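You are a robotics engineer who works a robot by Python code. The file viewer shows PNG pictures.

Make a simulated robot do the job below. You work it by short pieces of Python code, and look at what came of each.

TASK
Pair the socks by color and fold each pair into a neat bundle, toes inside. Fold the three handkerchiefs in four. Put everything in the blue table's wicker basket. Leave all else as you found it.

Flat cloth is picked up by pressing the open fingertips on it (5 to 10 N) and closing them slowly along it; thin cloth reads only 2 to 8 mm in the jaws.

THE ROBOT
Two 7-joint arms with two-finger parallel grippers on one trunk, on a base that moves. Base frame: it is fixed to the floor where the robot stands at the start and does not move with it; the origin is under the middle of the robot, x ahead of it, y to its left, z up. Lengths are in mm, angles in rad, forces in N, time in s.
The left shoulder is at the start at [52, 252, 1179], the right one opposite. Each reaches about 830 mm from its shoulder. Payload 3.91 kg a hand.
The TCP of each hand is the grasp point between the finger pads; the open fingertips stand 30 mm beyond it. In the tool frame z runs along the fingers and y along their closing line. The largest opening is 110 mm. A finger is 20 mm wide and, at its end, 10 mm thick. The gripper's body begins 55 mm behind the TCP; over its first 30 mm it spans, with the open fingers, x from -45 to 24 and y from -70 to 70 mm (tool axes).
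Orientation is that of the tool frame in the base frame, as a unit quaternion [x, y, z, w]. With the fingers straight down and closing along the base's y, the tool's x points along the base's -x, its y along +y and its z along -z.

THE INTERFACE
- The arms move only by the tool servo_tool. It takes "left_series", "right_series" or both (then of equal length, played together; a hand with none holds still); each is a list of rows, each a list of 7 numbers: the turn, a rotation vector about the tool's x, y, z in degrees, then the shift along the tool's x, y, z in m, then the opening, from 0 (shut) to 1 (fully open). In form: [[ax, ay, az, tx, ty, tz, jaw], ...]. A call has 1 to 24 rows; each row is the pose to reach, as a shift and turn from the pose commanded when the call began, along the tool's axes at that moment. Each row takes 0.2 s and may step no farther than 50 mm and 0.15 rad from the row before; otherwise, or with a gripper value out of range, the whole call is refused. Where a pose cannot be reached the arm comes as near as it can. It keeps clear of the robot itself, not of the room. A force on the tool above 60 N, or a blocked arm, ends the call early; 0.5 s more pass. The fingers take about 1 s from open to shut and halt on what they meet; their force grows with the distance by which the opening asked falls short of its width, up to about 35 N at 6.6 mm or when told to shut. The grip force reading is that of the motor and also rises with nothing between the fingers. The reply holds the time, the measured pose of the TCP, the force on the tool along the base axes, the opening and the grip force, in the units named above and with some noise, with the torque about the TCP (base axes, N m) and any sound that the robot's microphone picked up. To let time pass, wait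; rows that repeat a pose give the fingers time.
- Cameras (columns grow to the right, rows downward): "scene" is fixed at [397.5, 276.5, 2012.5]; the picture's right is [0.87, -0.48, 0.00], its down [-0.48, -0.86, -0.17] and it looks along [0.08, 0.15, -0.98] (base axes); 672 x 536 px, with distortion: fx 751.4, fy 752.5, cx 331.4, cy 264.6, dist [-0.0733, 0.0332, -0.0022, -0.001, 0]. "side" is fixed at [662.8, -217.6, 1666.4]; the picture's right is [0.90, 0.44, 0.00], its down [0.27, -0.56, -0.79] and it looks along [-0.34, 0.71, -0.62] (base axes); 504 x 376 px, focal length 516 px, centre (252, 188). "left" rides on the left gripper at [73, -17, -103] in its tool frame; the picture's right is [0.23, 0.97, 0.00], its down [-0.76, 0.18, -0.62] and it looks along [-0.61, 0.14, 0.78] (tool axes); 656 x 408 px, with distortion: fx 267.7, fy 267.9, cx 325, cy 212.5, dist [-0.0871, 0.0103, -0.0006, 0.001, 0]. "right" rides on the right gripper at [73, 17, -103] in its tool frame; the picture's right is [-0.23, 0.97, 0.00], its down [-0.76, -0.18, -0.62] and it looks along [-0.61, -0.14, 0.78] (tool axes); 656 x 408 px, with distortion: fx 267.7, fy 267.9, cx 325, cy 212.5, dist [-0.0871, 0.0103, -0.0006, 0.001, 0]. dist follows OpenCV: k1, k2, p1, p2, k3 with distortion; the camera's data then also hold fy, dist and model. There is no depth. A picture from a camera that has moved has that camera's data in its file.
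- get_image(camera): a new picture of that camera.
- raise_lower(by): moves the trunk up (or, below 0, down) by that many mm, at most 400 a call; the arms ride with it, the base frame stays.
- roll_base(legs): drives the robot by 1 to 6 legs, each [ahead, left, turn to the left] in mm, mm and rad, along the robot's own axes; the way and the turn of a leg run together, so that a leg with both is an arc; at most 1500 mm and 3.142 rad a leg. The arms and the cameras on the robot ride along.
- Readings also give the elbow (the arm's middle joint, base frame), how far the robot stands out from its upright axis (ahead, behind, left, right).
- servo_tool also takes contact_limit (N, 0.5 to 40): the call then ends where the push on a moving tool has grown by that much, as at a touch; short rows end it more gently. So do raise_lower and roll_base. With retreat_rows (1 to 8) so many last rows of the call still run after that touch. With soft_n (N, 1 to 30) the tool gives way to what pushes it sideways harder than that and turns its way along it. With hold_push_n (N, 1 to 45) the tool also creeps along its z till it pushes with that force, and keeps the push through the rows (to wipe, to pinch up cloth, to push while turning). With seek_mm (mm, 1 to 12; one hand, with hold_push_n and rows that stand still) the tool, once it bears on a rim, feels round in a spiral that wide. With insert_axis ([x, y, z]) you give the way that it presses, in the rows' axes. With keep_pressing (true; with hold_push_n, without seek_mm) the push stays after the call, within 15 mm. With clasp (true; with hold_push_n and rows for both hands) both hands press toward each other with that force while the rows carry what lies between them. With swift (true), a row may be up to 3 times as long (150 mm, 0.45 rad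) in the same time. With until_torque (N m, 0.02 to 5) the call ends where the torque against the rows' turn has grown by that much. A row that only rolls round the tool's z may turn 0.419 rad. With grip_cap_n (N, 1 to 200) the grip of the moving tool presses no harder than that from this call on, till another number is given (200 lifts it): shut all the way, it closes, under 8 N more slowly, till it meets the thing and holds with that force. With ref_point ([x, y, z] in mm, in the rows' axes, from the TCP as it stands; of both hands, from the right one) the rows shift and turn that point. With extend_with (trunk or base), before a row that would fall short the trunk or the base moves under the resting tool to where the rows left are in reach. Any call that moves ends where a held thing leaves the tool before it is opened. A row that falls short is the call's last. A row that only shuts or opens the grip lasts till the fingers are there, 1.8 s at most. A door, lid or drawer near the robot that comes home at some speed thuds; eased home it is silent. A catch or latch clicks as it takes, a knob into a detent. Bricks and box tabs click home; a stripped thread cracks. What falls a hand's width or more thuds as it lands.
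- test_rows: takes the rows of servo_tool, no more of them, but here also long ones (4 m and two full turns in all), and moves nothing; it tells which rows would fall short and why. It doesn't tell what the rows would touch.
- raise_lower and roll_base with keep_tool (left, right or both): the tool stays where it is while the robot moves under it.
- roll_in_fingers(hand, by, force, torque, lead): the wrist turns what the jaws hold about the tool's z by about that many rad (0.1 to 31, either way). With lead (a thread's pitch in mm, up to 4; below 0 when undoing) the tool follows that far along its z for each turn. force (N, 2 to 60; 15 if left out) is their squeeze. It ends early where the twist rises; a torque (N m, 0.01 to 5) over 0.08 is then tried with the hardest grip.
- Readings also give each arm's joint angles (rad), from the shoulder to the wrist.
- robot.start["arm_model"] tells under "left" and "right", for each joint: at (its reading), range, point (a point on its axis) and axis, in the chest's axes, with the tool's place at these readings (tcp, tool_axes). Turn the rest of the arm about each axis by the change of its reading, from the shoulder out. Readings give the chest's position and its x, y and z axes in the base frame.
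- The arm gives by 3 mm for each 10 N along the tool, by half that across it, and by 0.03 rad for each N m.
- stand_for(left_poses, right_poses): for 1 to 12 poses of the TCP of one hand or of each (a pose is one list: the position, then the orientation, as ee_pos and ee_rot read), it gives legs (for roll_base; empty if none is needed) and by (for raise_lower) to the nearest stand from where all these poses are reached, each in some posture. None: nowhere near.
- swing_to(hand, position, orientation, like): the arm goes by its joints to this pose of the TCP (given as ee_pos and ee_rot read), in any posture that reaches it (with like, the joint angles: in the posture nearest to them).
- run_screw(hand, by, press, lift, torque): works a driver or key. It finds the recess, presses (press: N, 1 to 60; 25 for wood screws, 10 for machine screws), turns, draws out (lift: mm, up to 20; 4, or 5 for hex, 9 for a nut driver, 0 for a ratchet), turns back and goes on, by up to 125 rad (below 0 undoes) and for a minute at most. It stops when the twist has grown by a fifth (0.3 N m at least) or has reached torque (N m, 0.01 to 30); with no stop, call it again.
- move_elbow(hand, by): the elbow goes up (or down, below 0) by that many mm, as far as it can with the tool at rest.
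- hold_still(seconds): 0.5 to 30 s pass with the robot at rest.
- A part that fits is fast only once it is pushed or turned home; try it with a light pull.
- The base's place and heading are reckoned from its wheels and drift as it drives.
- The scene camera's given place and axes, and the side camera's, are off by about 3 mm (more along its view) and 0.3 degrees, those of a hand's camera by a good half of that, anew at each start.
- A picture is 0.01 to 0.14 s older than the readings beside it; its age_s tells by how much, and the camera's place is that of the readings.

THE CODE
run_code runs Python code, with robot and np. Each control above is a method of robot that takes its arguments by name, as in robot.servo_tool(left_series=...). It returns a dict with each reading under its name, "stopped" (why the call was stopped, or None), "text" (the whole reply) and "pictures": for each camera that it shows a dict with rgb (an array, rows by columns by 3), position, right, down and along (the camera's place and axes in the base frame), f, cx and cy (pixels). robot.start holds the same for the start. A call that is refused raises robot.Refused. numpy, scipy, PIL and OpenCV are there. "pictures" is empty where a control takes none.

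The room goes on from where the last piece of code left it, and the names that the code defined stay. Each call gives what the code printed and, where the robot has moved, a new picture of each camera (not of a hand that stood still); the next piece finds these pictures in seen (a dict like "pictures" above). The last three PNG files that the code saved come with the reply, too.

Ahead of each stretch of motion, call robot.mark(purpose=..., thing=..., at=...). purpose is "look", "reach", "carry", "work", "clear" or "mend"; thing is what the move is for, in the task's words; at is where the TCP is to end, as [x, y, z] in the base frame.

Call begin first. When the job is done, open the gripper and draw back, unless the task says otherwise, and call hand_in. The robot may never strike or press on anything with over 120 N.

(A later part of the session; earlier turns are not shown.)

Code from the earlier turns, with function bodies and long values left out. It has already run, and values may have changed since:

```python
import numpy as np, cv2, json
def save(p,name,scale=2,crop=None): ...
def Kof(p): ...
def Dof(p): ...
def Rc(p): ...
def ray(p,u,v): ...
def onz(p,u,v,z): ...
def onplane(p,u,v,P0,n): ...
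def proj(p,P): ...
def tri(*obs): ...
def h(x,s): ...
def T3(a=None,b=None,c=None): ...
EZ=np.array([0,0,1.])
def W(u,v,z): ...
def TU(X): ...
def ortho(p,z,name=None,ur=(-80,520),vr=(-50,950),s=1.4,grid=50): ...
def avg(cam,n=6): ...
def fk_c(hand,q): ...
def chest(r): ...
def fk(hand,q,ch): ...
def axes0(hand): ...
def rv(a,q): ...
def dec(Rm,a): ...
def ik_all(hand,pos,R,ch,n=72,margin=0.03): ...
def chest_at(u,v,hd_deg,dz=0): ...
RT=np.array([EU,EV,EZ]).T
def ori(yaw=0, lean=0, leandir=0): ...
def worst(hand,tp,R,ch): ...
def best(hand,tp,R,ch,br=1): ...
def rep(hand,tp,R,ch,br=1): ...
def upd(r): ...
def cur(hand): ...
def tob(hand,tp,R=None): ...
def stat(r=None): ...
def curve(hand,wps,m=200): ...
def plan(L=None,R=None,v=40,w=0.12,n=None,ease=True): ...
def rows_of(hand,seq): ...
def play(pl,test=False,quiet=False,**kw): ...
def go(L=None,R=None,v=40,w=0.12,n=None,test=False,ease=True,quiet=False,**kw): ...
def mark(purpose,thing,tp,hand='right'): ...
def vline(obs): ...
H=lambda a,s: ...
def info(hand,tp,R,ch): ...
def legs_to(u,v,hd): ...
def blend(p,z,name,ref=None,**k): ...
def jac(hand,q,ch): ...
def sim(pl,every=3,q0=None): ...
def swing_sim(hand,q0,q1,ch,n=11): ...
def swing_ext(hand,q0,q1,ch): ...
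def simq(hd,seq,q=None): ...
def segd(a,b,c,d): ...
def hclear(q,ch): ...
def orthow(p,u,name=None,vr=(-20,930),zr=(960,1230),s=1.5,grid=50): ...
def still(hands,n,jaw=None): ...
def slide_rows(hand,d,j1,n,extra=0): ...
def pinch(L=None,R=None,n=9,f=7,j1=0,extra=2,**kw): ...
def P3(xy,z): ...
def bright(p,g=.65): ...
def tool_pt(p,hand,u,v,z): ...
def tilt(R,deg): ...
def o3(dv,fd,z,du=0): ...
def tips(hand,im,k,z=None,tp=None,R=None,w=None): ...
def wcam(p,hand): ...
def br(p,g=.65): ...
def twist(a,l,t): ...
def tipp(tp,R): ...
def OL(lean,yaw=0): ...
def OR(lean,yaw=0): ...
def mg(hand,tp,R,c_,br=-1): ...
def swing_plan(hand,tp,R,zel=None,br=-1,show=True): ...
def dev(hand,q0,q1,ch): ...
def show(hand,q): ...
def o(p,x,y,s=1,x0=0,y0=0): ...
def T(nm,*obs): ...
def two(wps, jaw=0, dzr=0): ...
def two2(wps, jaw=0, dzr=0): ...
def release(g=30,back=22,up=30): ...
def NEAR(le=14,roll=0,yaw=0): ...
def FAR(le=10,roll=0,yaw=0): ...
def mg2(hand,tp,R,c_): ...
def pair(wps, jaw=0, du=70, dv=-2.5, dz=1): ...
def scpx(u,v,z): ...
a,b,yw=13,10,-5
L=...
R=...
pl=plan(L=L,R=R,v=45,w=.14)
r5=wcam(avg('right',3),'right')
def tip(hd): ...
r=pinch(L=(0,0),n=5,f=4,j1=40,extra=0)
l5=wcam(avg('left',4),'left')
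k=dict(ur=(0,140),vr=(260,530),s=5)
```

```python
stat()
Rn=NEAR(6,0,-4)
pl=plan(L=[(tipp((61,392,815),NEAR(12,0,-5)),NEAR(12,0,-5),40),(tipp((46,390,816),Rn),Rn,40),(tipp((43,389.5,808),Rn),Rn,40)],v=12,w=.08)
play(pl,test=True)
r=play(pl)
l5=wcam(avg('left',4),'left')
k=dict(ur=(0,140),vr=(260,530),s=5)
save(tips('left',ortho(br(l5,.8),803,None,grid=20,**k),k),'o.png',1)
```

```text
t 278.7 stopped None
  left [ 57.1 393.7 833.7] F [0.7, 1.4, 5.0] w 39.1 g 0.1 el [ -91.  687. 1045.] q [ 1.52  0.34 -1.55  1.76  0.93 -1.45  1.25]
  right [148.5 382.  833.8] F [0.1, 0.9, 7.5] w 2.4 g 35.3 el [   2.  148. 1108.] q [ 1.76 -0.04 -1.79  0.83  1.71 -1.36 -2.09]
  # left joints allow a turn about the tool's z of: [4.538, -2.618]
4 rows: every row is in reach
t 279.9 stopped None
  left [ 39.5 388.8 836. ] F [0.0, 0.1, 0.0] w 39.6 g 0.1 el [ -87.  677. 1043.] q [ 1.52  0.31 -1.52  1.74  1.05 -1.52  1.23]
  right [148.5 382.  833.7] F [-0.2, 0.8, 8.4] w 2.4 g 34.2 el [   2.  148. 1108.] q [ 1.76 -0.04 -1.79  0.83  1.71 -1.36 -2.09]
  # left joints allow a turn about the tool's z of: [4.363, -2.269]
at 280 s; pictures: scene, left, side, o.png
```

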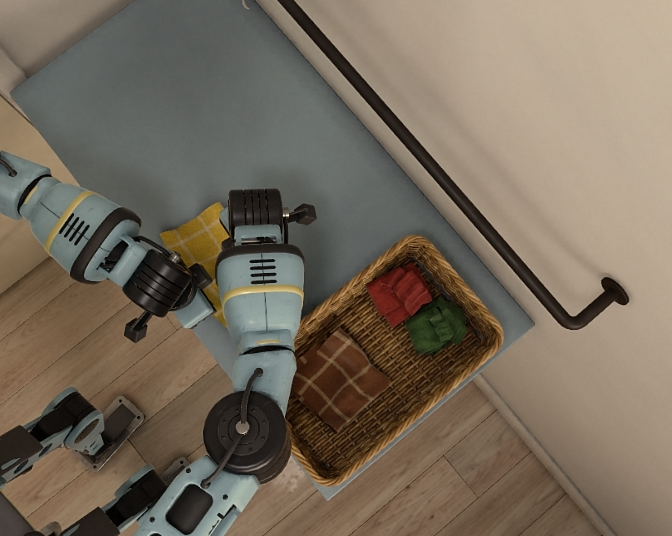

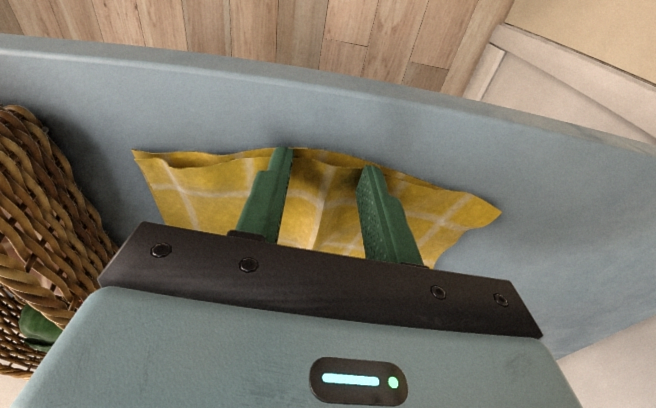

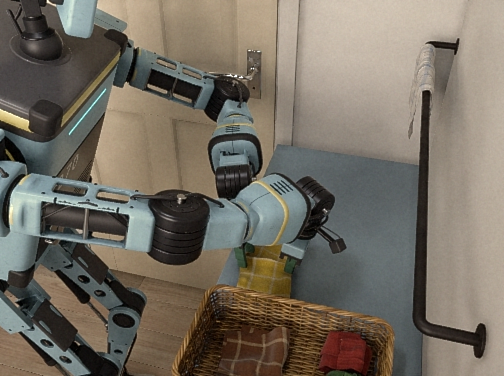

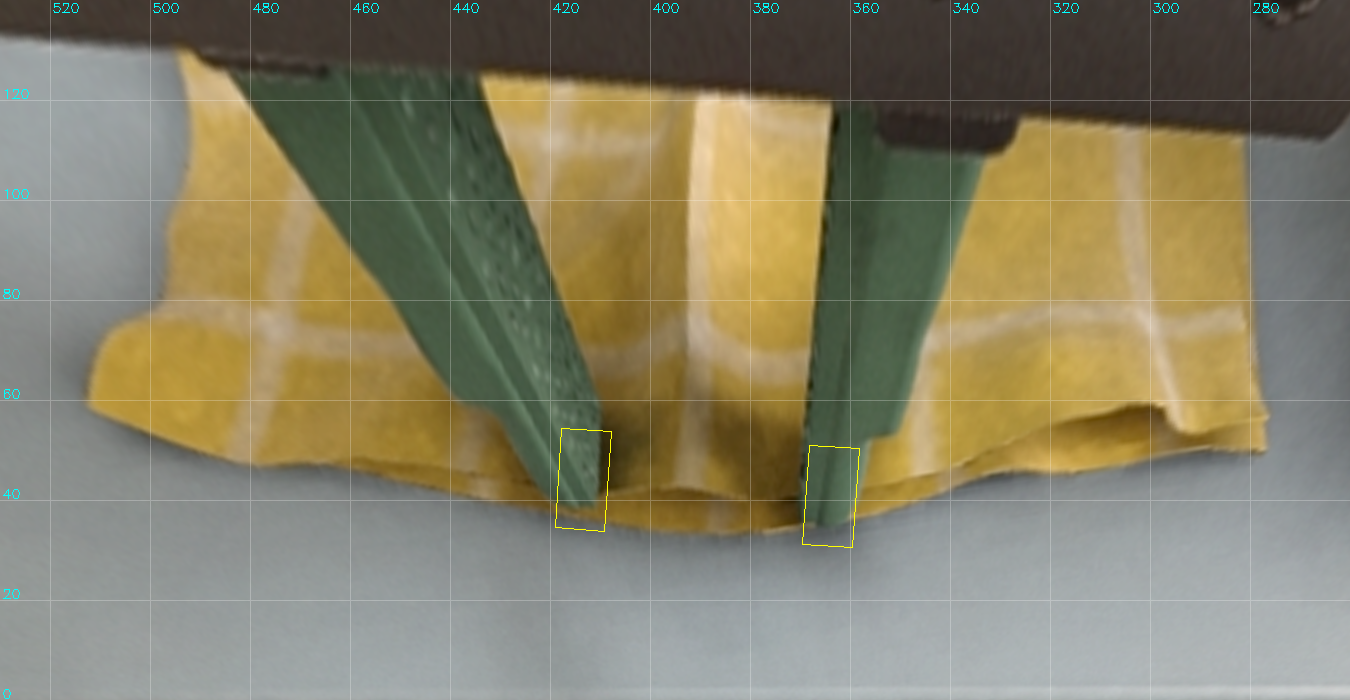

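```python
r=upd(robot.servo_tool(**still(['left'],4),hold_push_n=8));stat(r)
r=pinch(L=(0,0),n=9,f=8,extra=1)
l5=wcam(avg('left',4),'left')
save(bright(l5,.8)[90:280,110:540],'g.png',3.4)
print(tip('left'),tip('right'))
```

```text
t 280.9 stopped None
  left [ 40.2 388.9 832.9] F [-0.9, 0.3, 8.3] w 39.6 g 0.0 el [ -89.  677. 1042.] q [ 1.52  0.31 -1.52  1.73  1.04 -1.51  1.23]
  right [148.5 382.  833.7] F [0.4, 1.1, 8.9] w 2.4 g 35.4 el [   2.  148. 1108.] q [ 1.76 -0.04 -1.79  0.83  1.71 -1.36 -2.09]
  # left joints allow a turn about the tool's z of: [4.363, -2.443]
t 284.9 stopped None
  left [ 40.5 388.6 832.9] F [-0.5, 1.0, 9.5] w 1.9 g 35.3 el [ -89.  676. 1041.] q [ 1.52  0.31 -1.52  1.72  1.04 -1.52  1.22]
  right [148.3 381.9 833.7] F [0.2, 0.8, 7.9] w 2.4 g 35.3 el [   2.  148. 1108.] q [ 1.76 -0.04 -1.79  0.83  1.71 -1.36 -2.09]
  # left joints allow a turn about the tool's z of: [4.363, -2.443]
[ 43.56014298 388.4843231  803.0515996 ] [143.49311313 382.43708905 804.09362564]
at 285 s; pictures: scene, left, side, g.png
```

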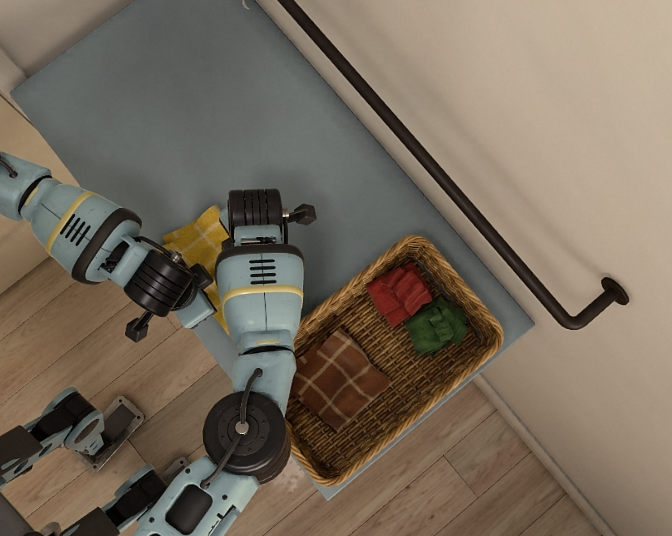

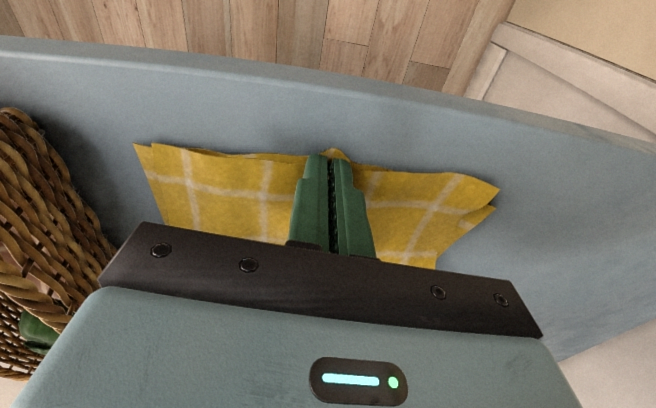

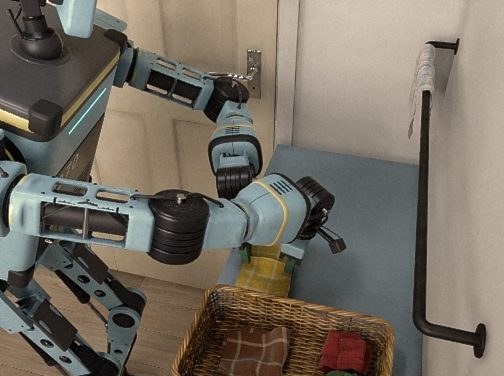

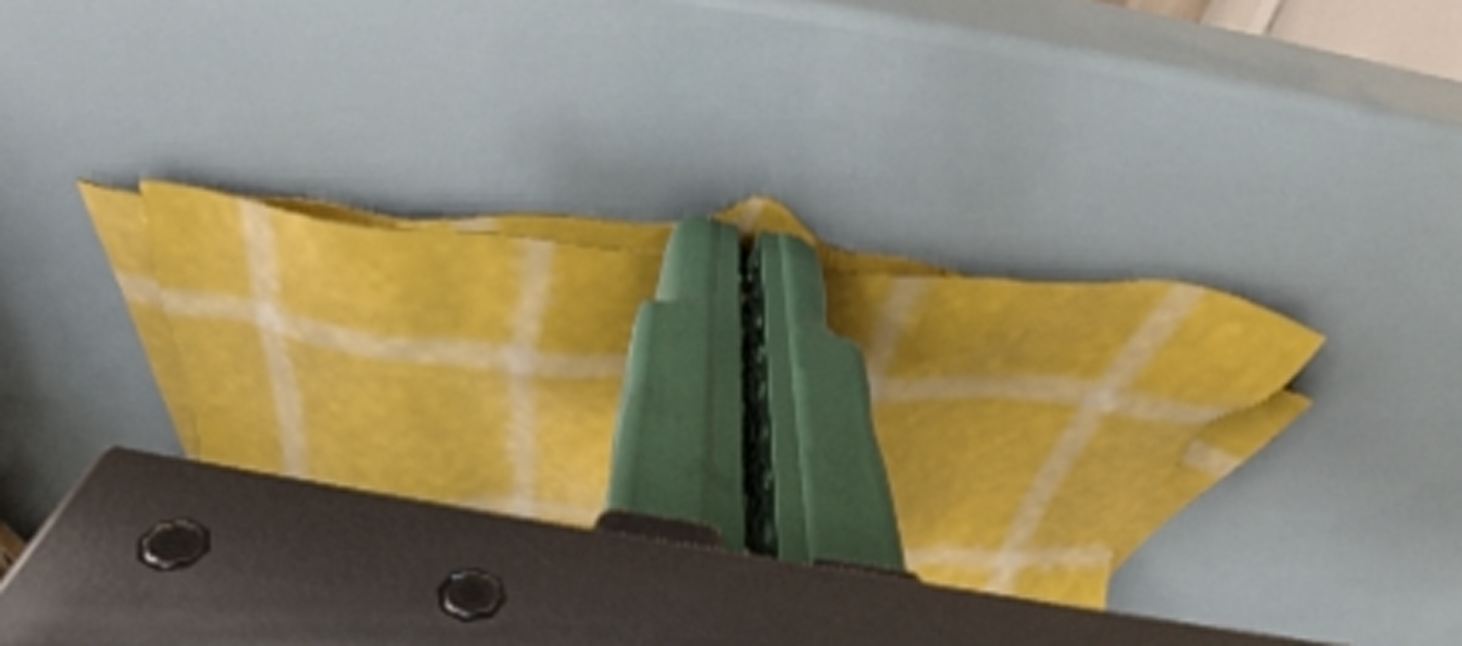

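```python
pL,RL=cur('left');pR,RR=cur('right')
pl=plan(L=[(pL+[0.5,0,58],RL,0)],R=[(pR+[0,0,58],RR,0)],v=14)
mark('work','yellow handkerchief',pR+[0,0,125],'right')
r=play(pl)
l5=wcam(avg('left',3),'left');r5=wcam(avg('right',3),'right');sd=avg('side',3)
save(np.hstack([bright(l5,.8)[30:270,170:490],bright(r5,.8)[30:270,170:490]]),'g.png',2.5)
save(br(sd,.8),'sd.png',6,(205,210,325,310))
```

```text
t 286.5 stopped None
  left [ 41.  389.3 886.7] F [-0.1, -0.2, -0.4] w 1.9 g 34.9 el [ -80.  681. 1063.] q [ 1.58  0.32 -1.45  1.79  1.13 -1.62  1.24]
  right [148.9 381.7 888.6] F [-0.5, 0.1, -0.7] w 2.4 g 34.3 el [  10.  134. 1136.] q [ 1.84  0.01 -1.73  0.93  1.73 -1.45 -2.03]
  # left joints allow a turn about the tool's z of: [4.363, -1.92]
  # right joints allow a turn about the tool's z of: [5.061, -0.873]
at 287 s; pictures: scene, right, left, side, g.png, sd.png
```

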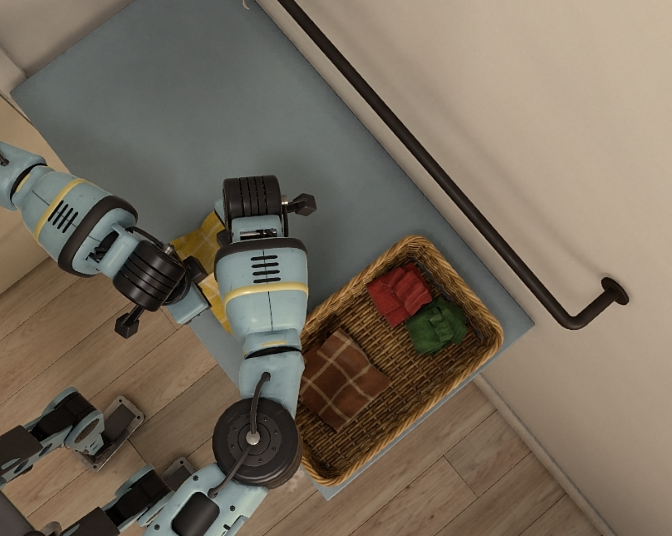

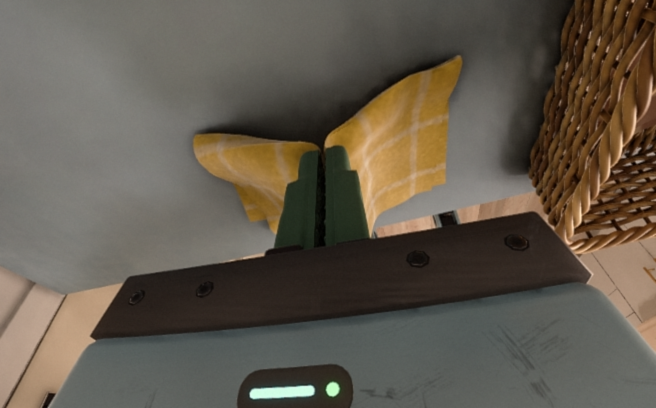

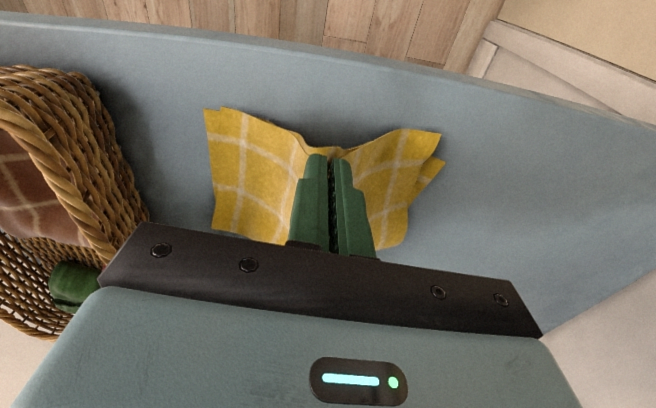

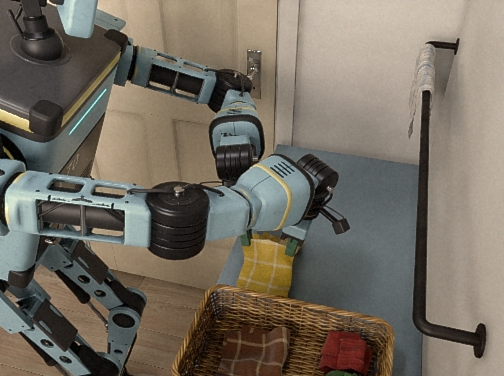

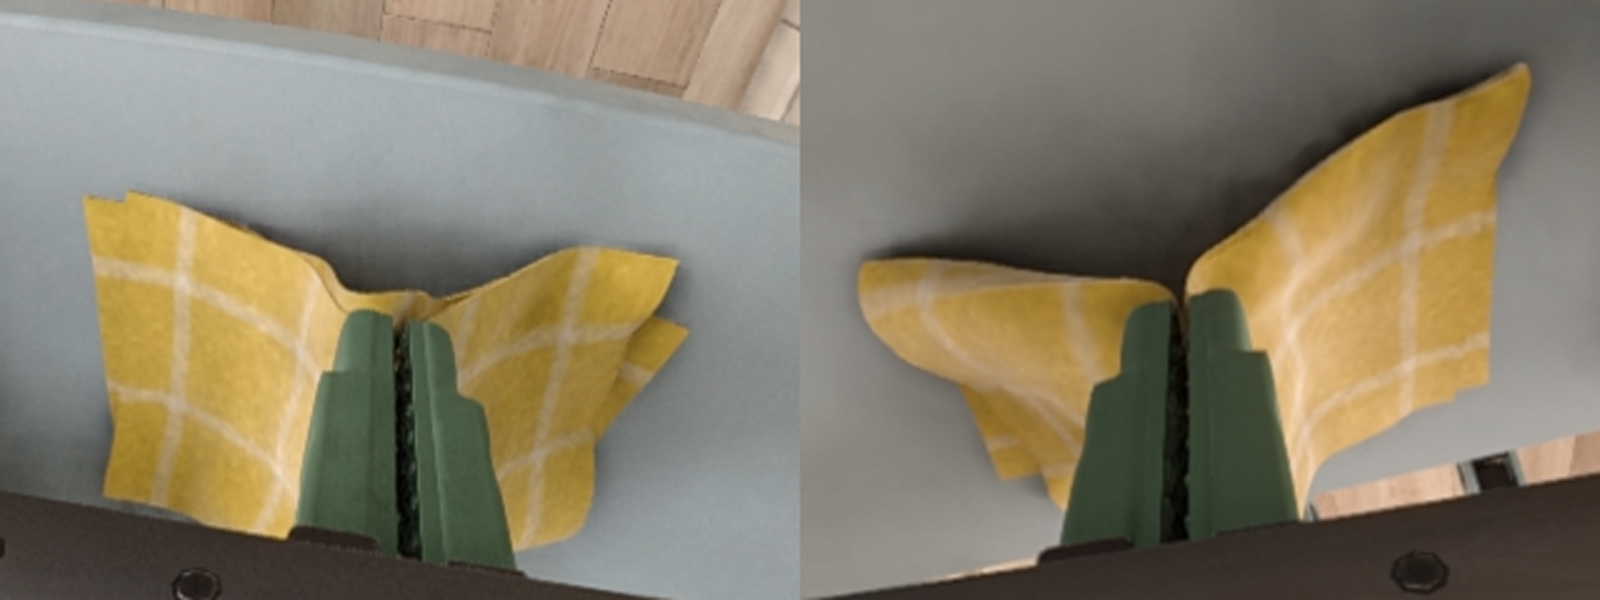

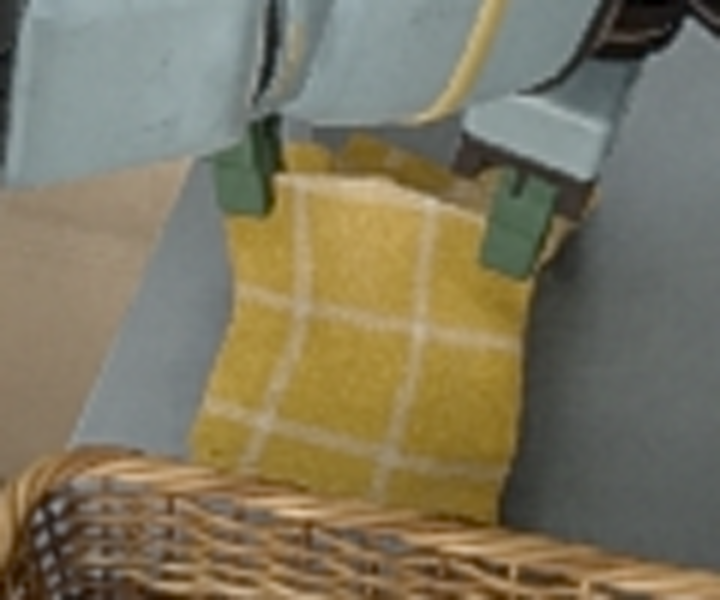

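```python
def pair_init():
    global PG
    tL,tR=tip('left'),tip('right');m=(tL+tR)/2;d=tR-tL;yw=np.arctan2(d[1],d[0]);F=rv(EZ,yw)
    PG={hd:(F.T@(t-m),F.T@RT.T@cur(hd)[1]) for hd,t in(('left',tL),('right',tR))}
    print('mid',m.round(1),'yaw',round(np.degrees(yw),1),'dist',np.linalg.norm(d).round(1))
def pairw(wps):
    # wps: (u_mid, v_mid, z_tip, yaw, roll, jaw, extra spread)
    out={'L':[],'R':[]}
    for u,v,z,yw,ro,j,ex in wps:
        F=rv(EZ,np.radians(yw))@rv([1,0,0],np.radians(ro))
        for k,hd,sg in(('L','left',-1),('R','right',1)):
            R=RT@F@PG[hd][1];out[k].append((tipp(np.array([u,v,z])+F@(PG[hd][0]+[sg*ex/2,0,0]),R),R,j))
    return out
pair_init()
pl=plan(**pairw([(94,386,900,-3,4,0,0),(94,390,932,0,20,0,0)]),v=18,w=.09);play(pl,test=True)
r=play(pl)
l5=wcam(avg('left',3),'left');r5=wcam(avg('right',3),'right');sd=avg('side',3)
save(np.hstack([bright(l5,.8)[10:250,170:490],bright(r5,.8)[10:250,170:490]]),'g.png',2.5)
save(br(sd,.8),'sd.png',6,(205,190,325,310))
```

```text
mid [ 93.9 385.7 857.9] yaw -4.0 dist 100.0
7 rows: every row is in reach
t 288.6 stopped None
  left [ 41.4 380.1 959. ] F [-0.1, -0.1, -0.2] w 1.9 g 35.0 el [ -42.  614. 1165.] q [ 1.92  0.11 -1.66  1.68  1.39 -1.82  1.43]
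  right [149.1 379.5 960.3] F [-0.7, 0.3, -0.5] w 2.4 g 35.2 el [  19.   59. 1153.] q [ 1.88  0.24 -1.58  1.21  1.83 -1.3  -2.11]
  # left joints allow a turn about the tool's z of: [4.363, -1.571]
  # right joints allow a turn about the tool's z of: [5.411, -0.873]
at 289 s; pictures: scene, right, left, side, g.png, sd.png
```

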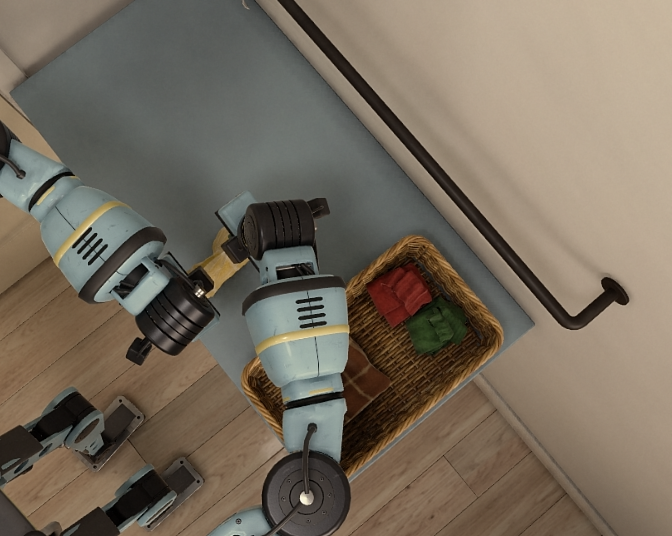

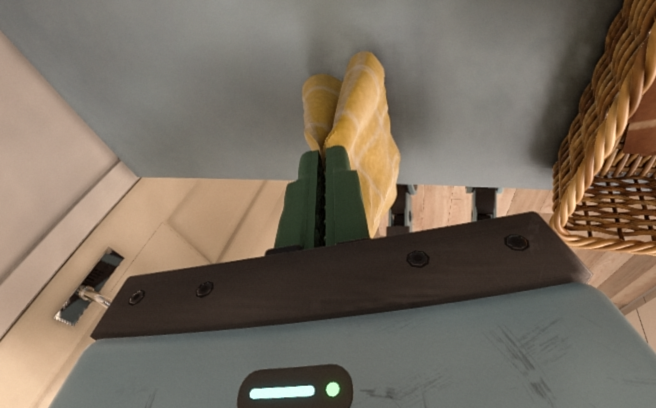

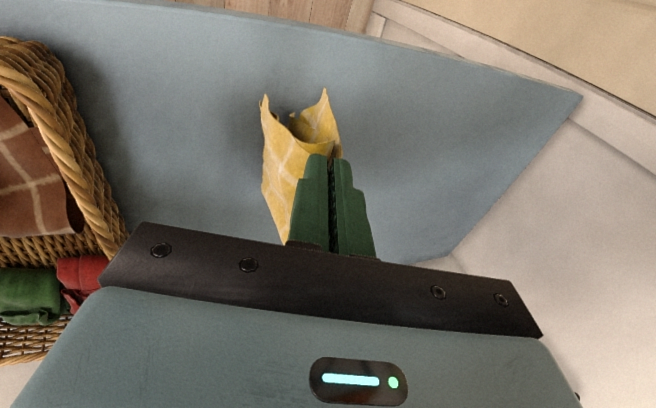

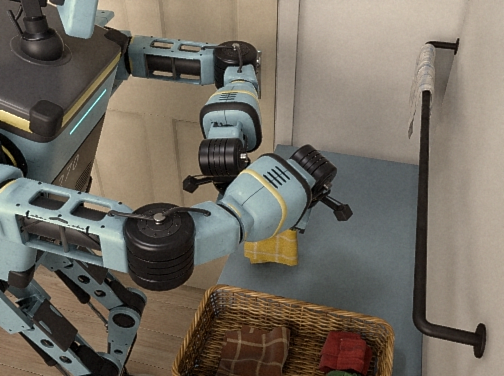

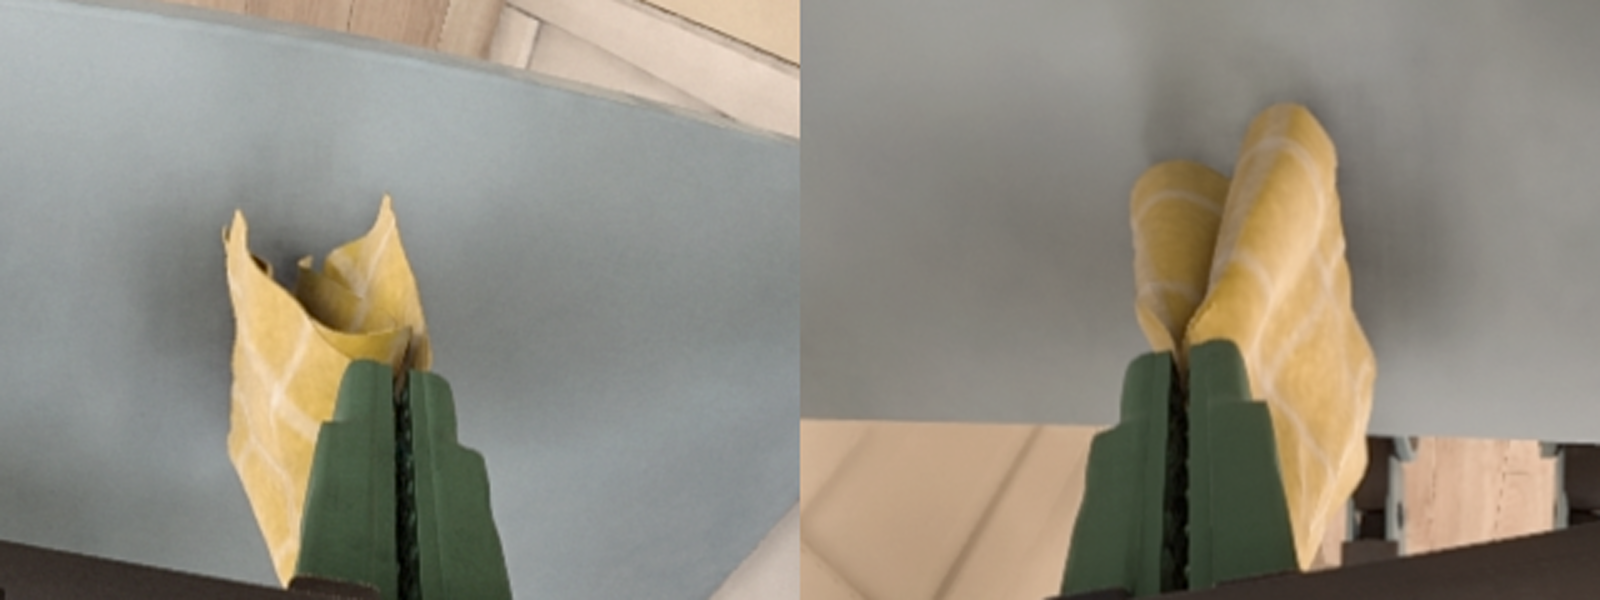

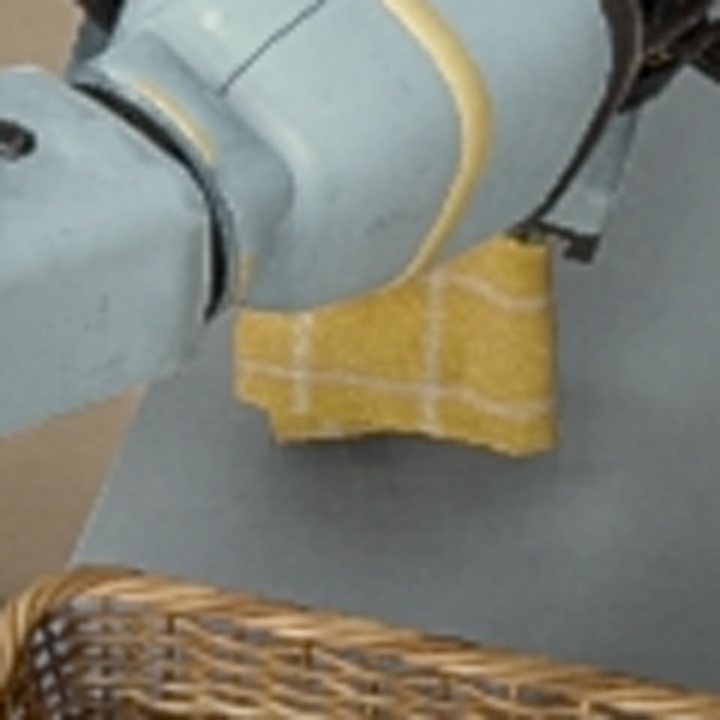

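```python
mark('carry','yellow handkerchief',(185,175,960),'right')
lg=twist(*legs_to(-360,160,2));print(lg)
r=upd(robot.roll_base(legs=[lg]));stat(r)
l5=wcam(avg('left',2),'left');r5=wcam(avg('right',2),'right');sc=avg('scene',3)
save(np.hstack([bright(l5,.7)[20:270,170:470],bright(r5,.7)[20:270,190:490]]),'g.png',2.6)
print(tip('left'),tip('right'))
k=dict(ur=(0,280),vr=(0,280),s=2.6)
save(np.hstack([ortho(br(l5,.7),825,None,grid=20,**k),ortho(br(r5,.7),825,None,grid=20,**k)]),'o.png',1)
```

```text
[27.313569974730935, -155.58406612852463, -0.07806983125669179]
t 291.3 stopped None
  left [ 84.1 193.4 958.8] F [0.0, 0.0, -0.1] w 1.9 g 35.4 el [  19.  434. 1165.] q [ 1.92  0.11 -1.66  1.68  1.39 -1.82  1.43]
  right [191.8 184.3 960.2] F [-0.9, 0.6, 0.1] w 2.4 g 34.4 el [  37. -124. 1153.] q [ 1.88  0.24 -1.58  1.21  1.83 -1.3  -2.11]
[ 87.71107439 203.40755982 930.76492006] [187.44487935 194.73307366 932.41408942]
at 291 s; pictures: scene, right, left, side, g.png, o.png
```

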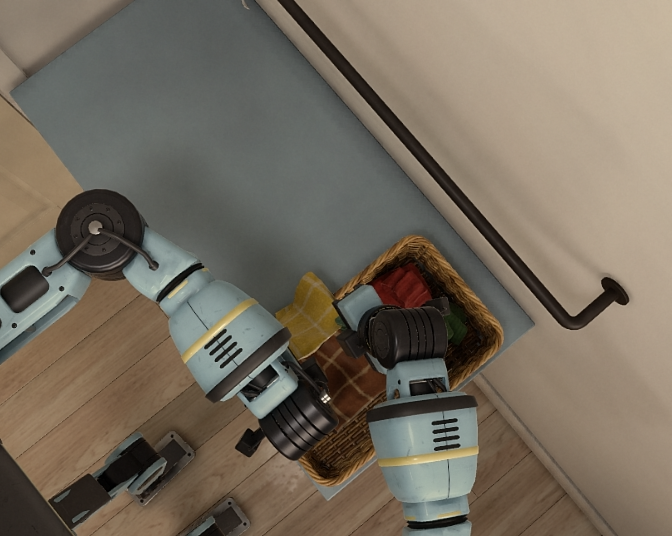

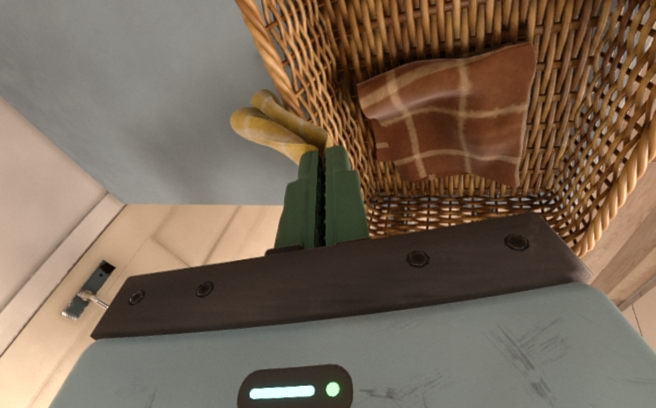

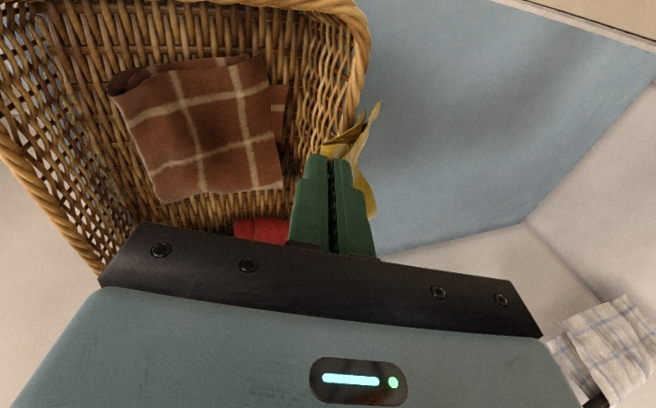

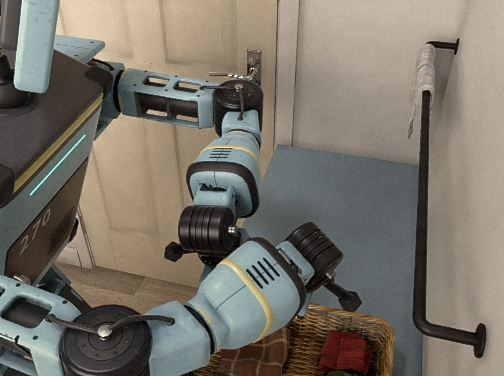

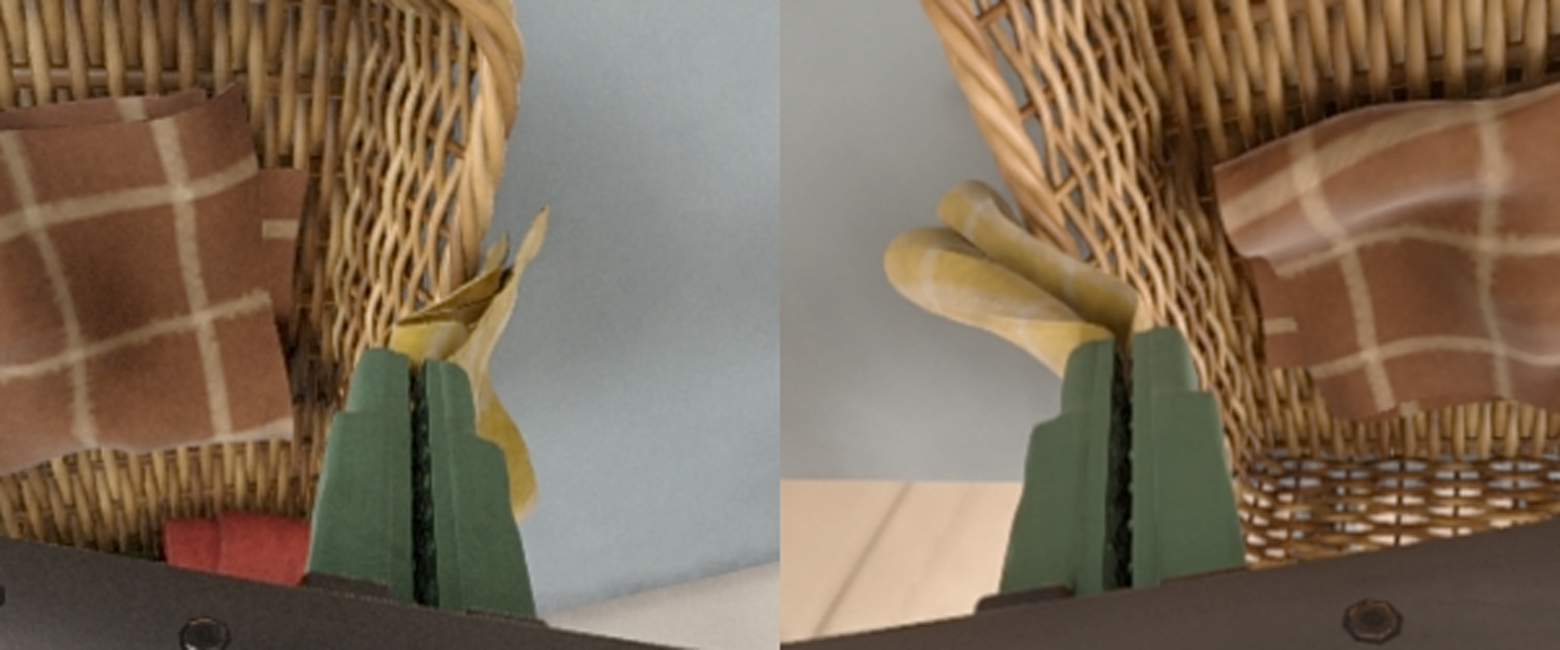

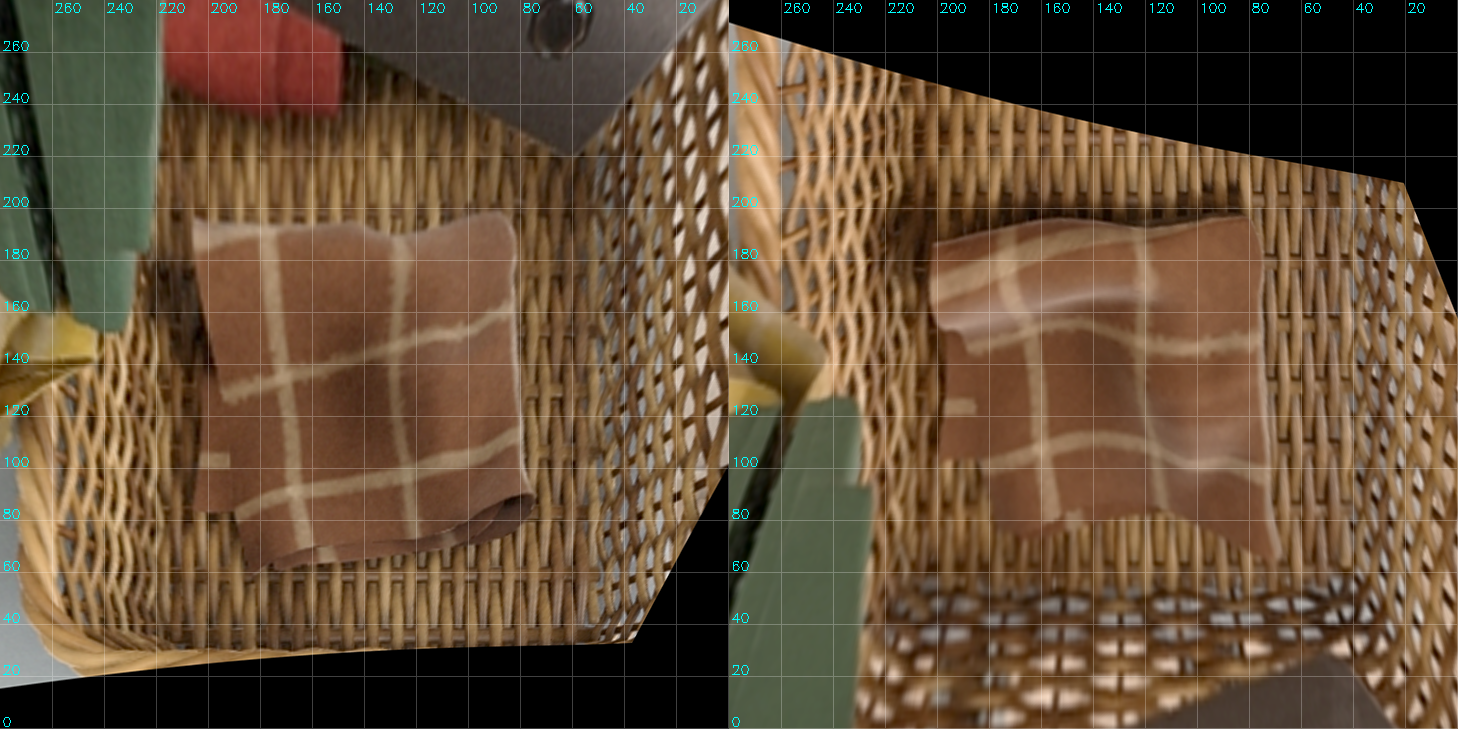

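```python
pl=plan(**pairw([(120,160,912,-2,20,0,0),(111,120,892,0,18,0,0),(109,97,862,0,15,0,0),(109,89,843,0,14,0,0)]),v=18,w=.1);play(pl,test=True)
mark('carry','yellow handkerchief',pl['right'][-1][0],'right')
r=play(pl)
l5=wcam(avg('left',2),'left');r5=wcam(avg('right',2),'right');sc=avg('scene',3)
save(np.hstack([bright(l5,.6)[20:270,230:530],bright(r5,.6)[20:270,120:420]]),'g.png',2.6)
ortho(br(sc,.7),830,'o.png',ur=(0,300),vr=(0,300),s=3)
```

```text
10 rows: every row is in reach
t 293.8 stopped None
  left [ 55.5  81.8 871. ] F [-0.1, -0.1, -0.3] w 1.9 g 34.8 el [   6.  333. 1128.] q [ 1.82 -0.2  -1.81  1.38  1.37 -1.59  1.57]
  right [163.8  81.4 872.4] F [-0.6, 0.4, -0.2] w 2.4 g 34.8 el [  16. -200. 1120.] q [ 1.78  0.47 -1.67  1.41  1.72 -1.26 -2.21]
  # left joints allow a turn about the tool's z of: [4.538, -1.571]
  # right joints allow a turn about the tool's z of: [5.585, -0.698]
at 294 s; pictures: scene, right, left, side, g.png, o.png
```

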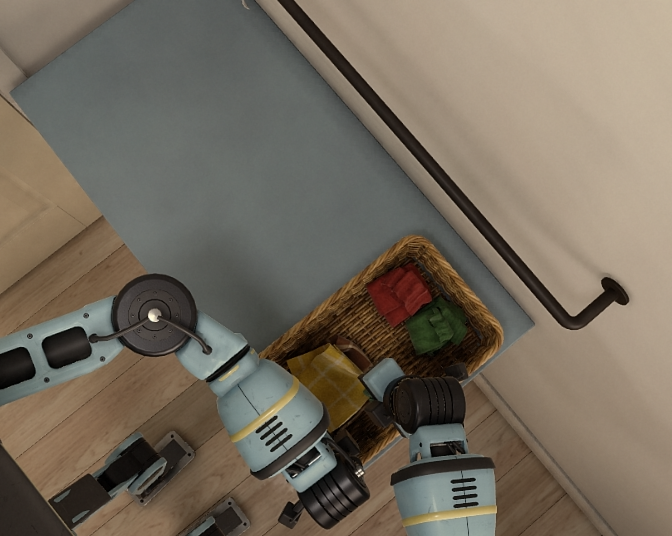

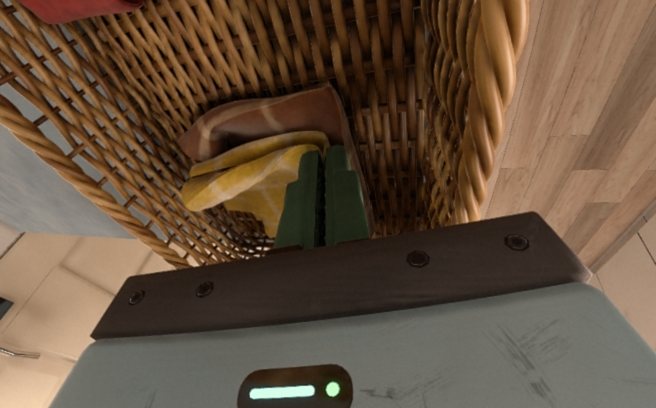

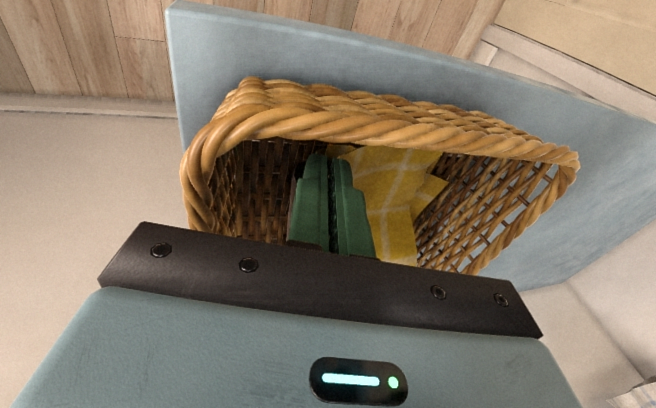

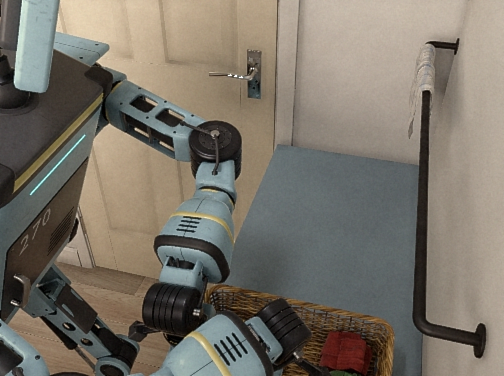

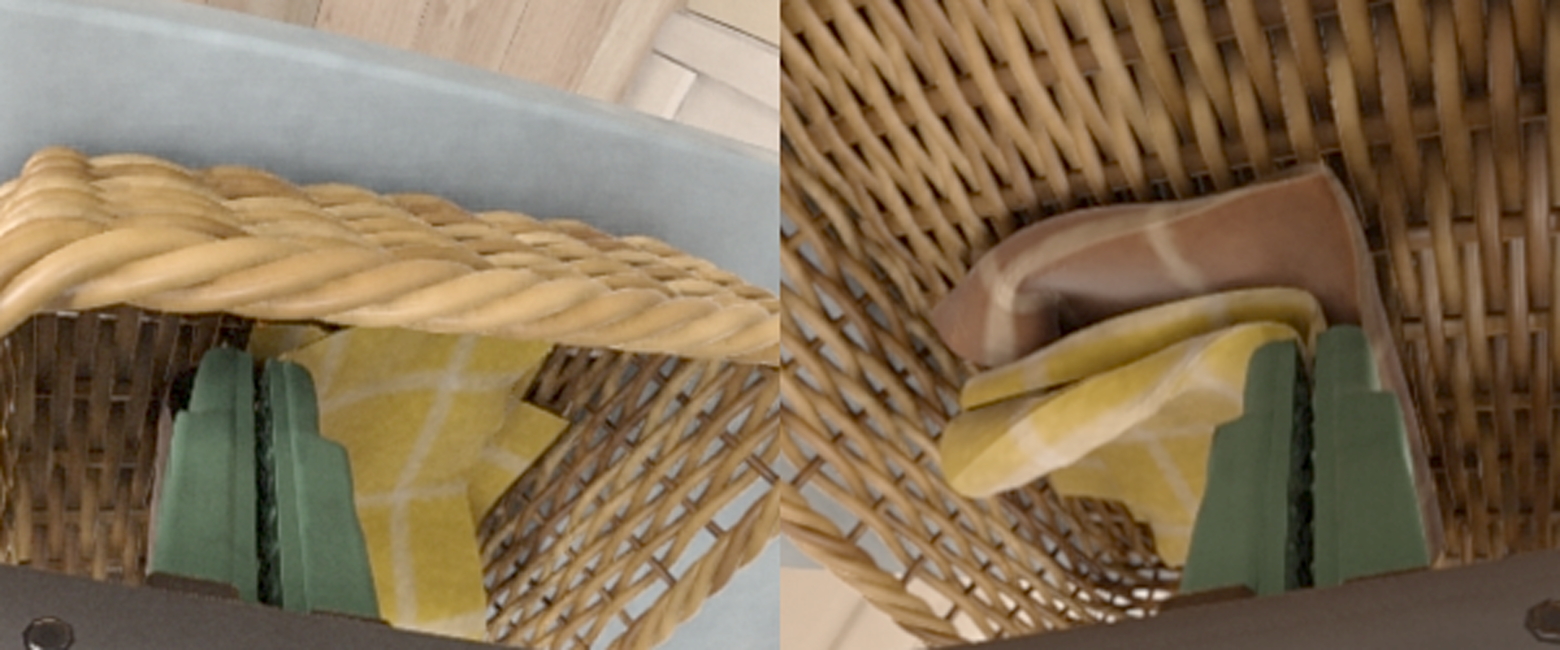

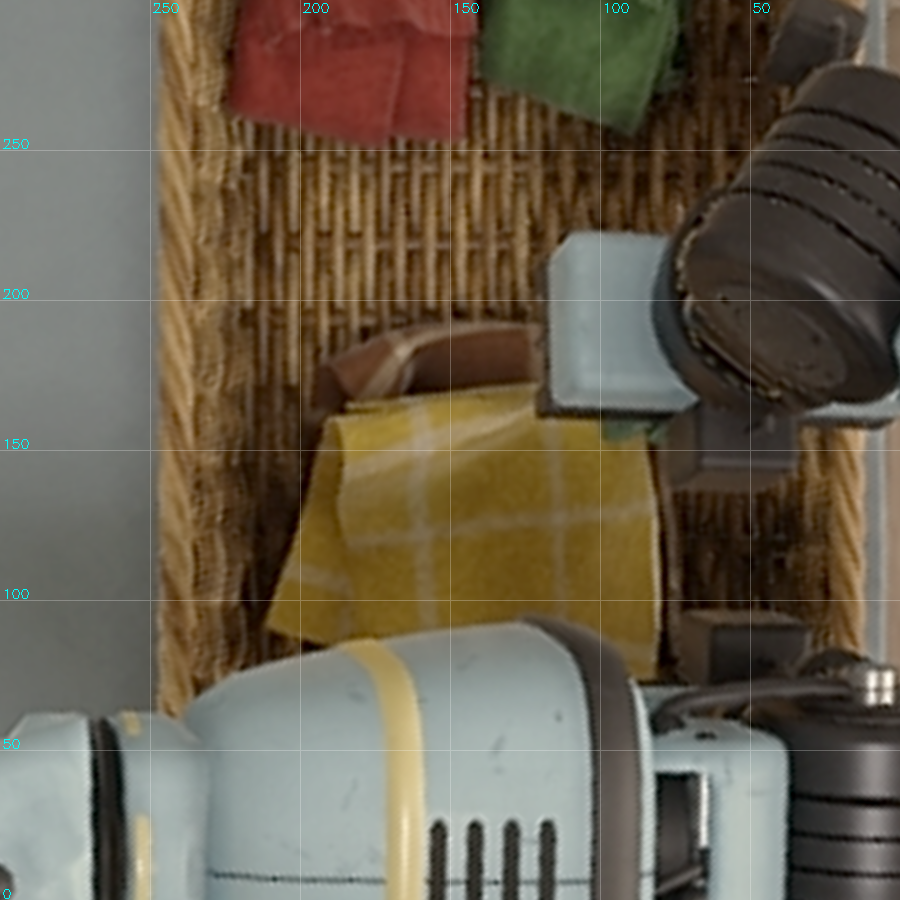

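```python
r5=wcam(avg('right',6),'right');sc=avg('scene',8);sd=avg('side',6)
save(bright(r5,.55)[70:250,150:390],'g.png',6)
save(bright(sc,.6)[320:440,270:400],'sc.png',9)
```

```text
at 294 s; pictures: g.png, sc.png
```

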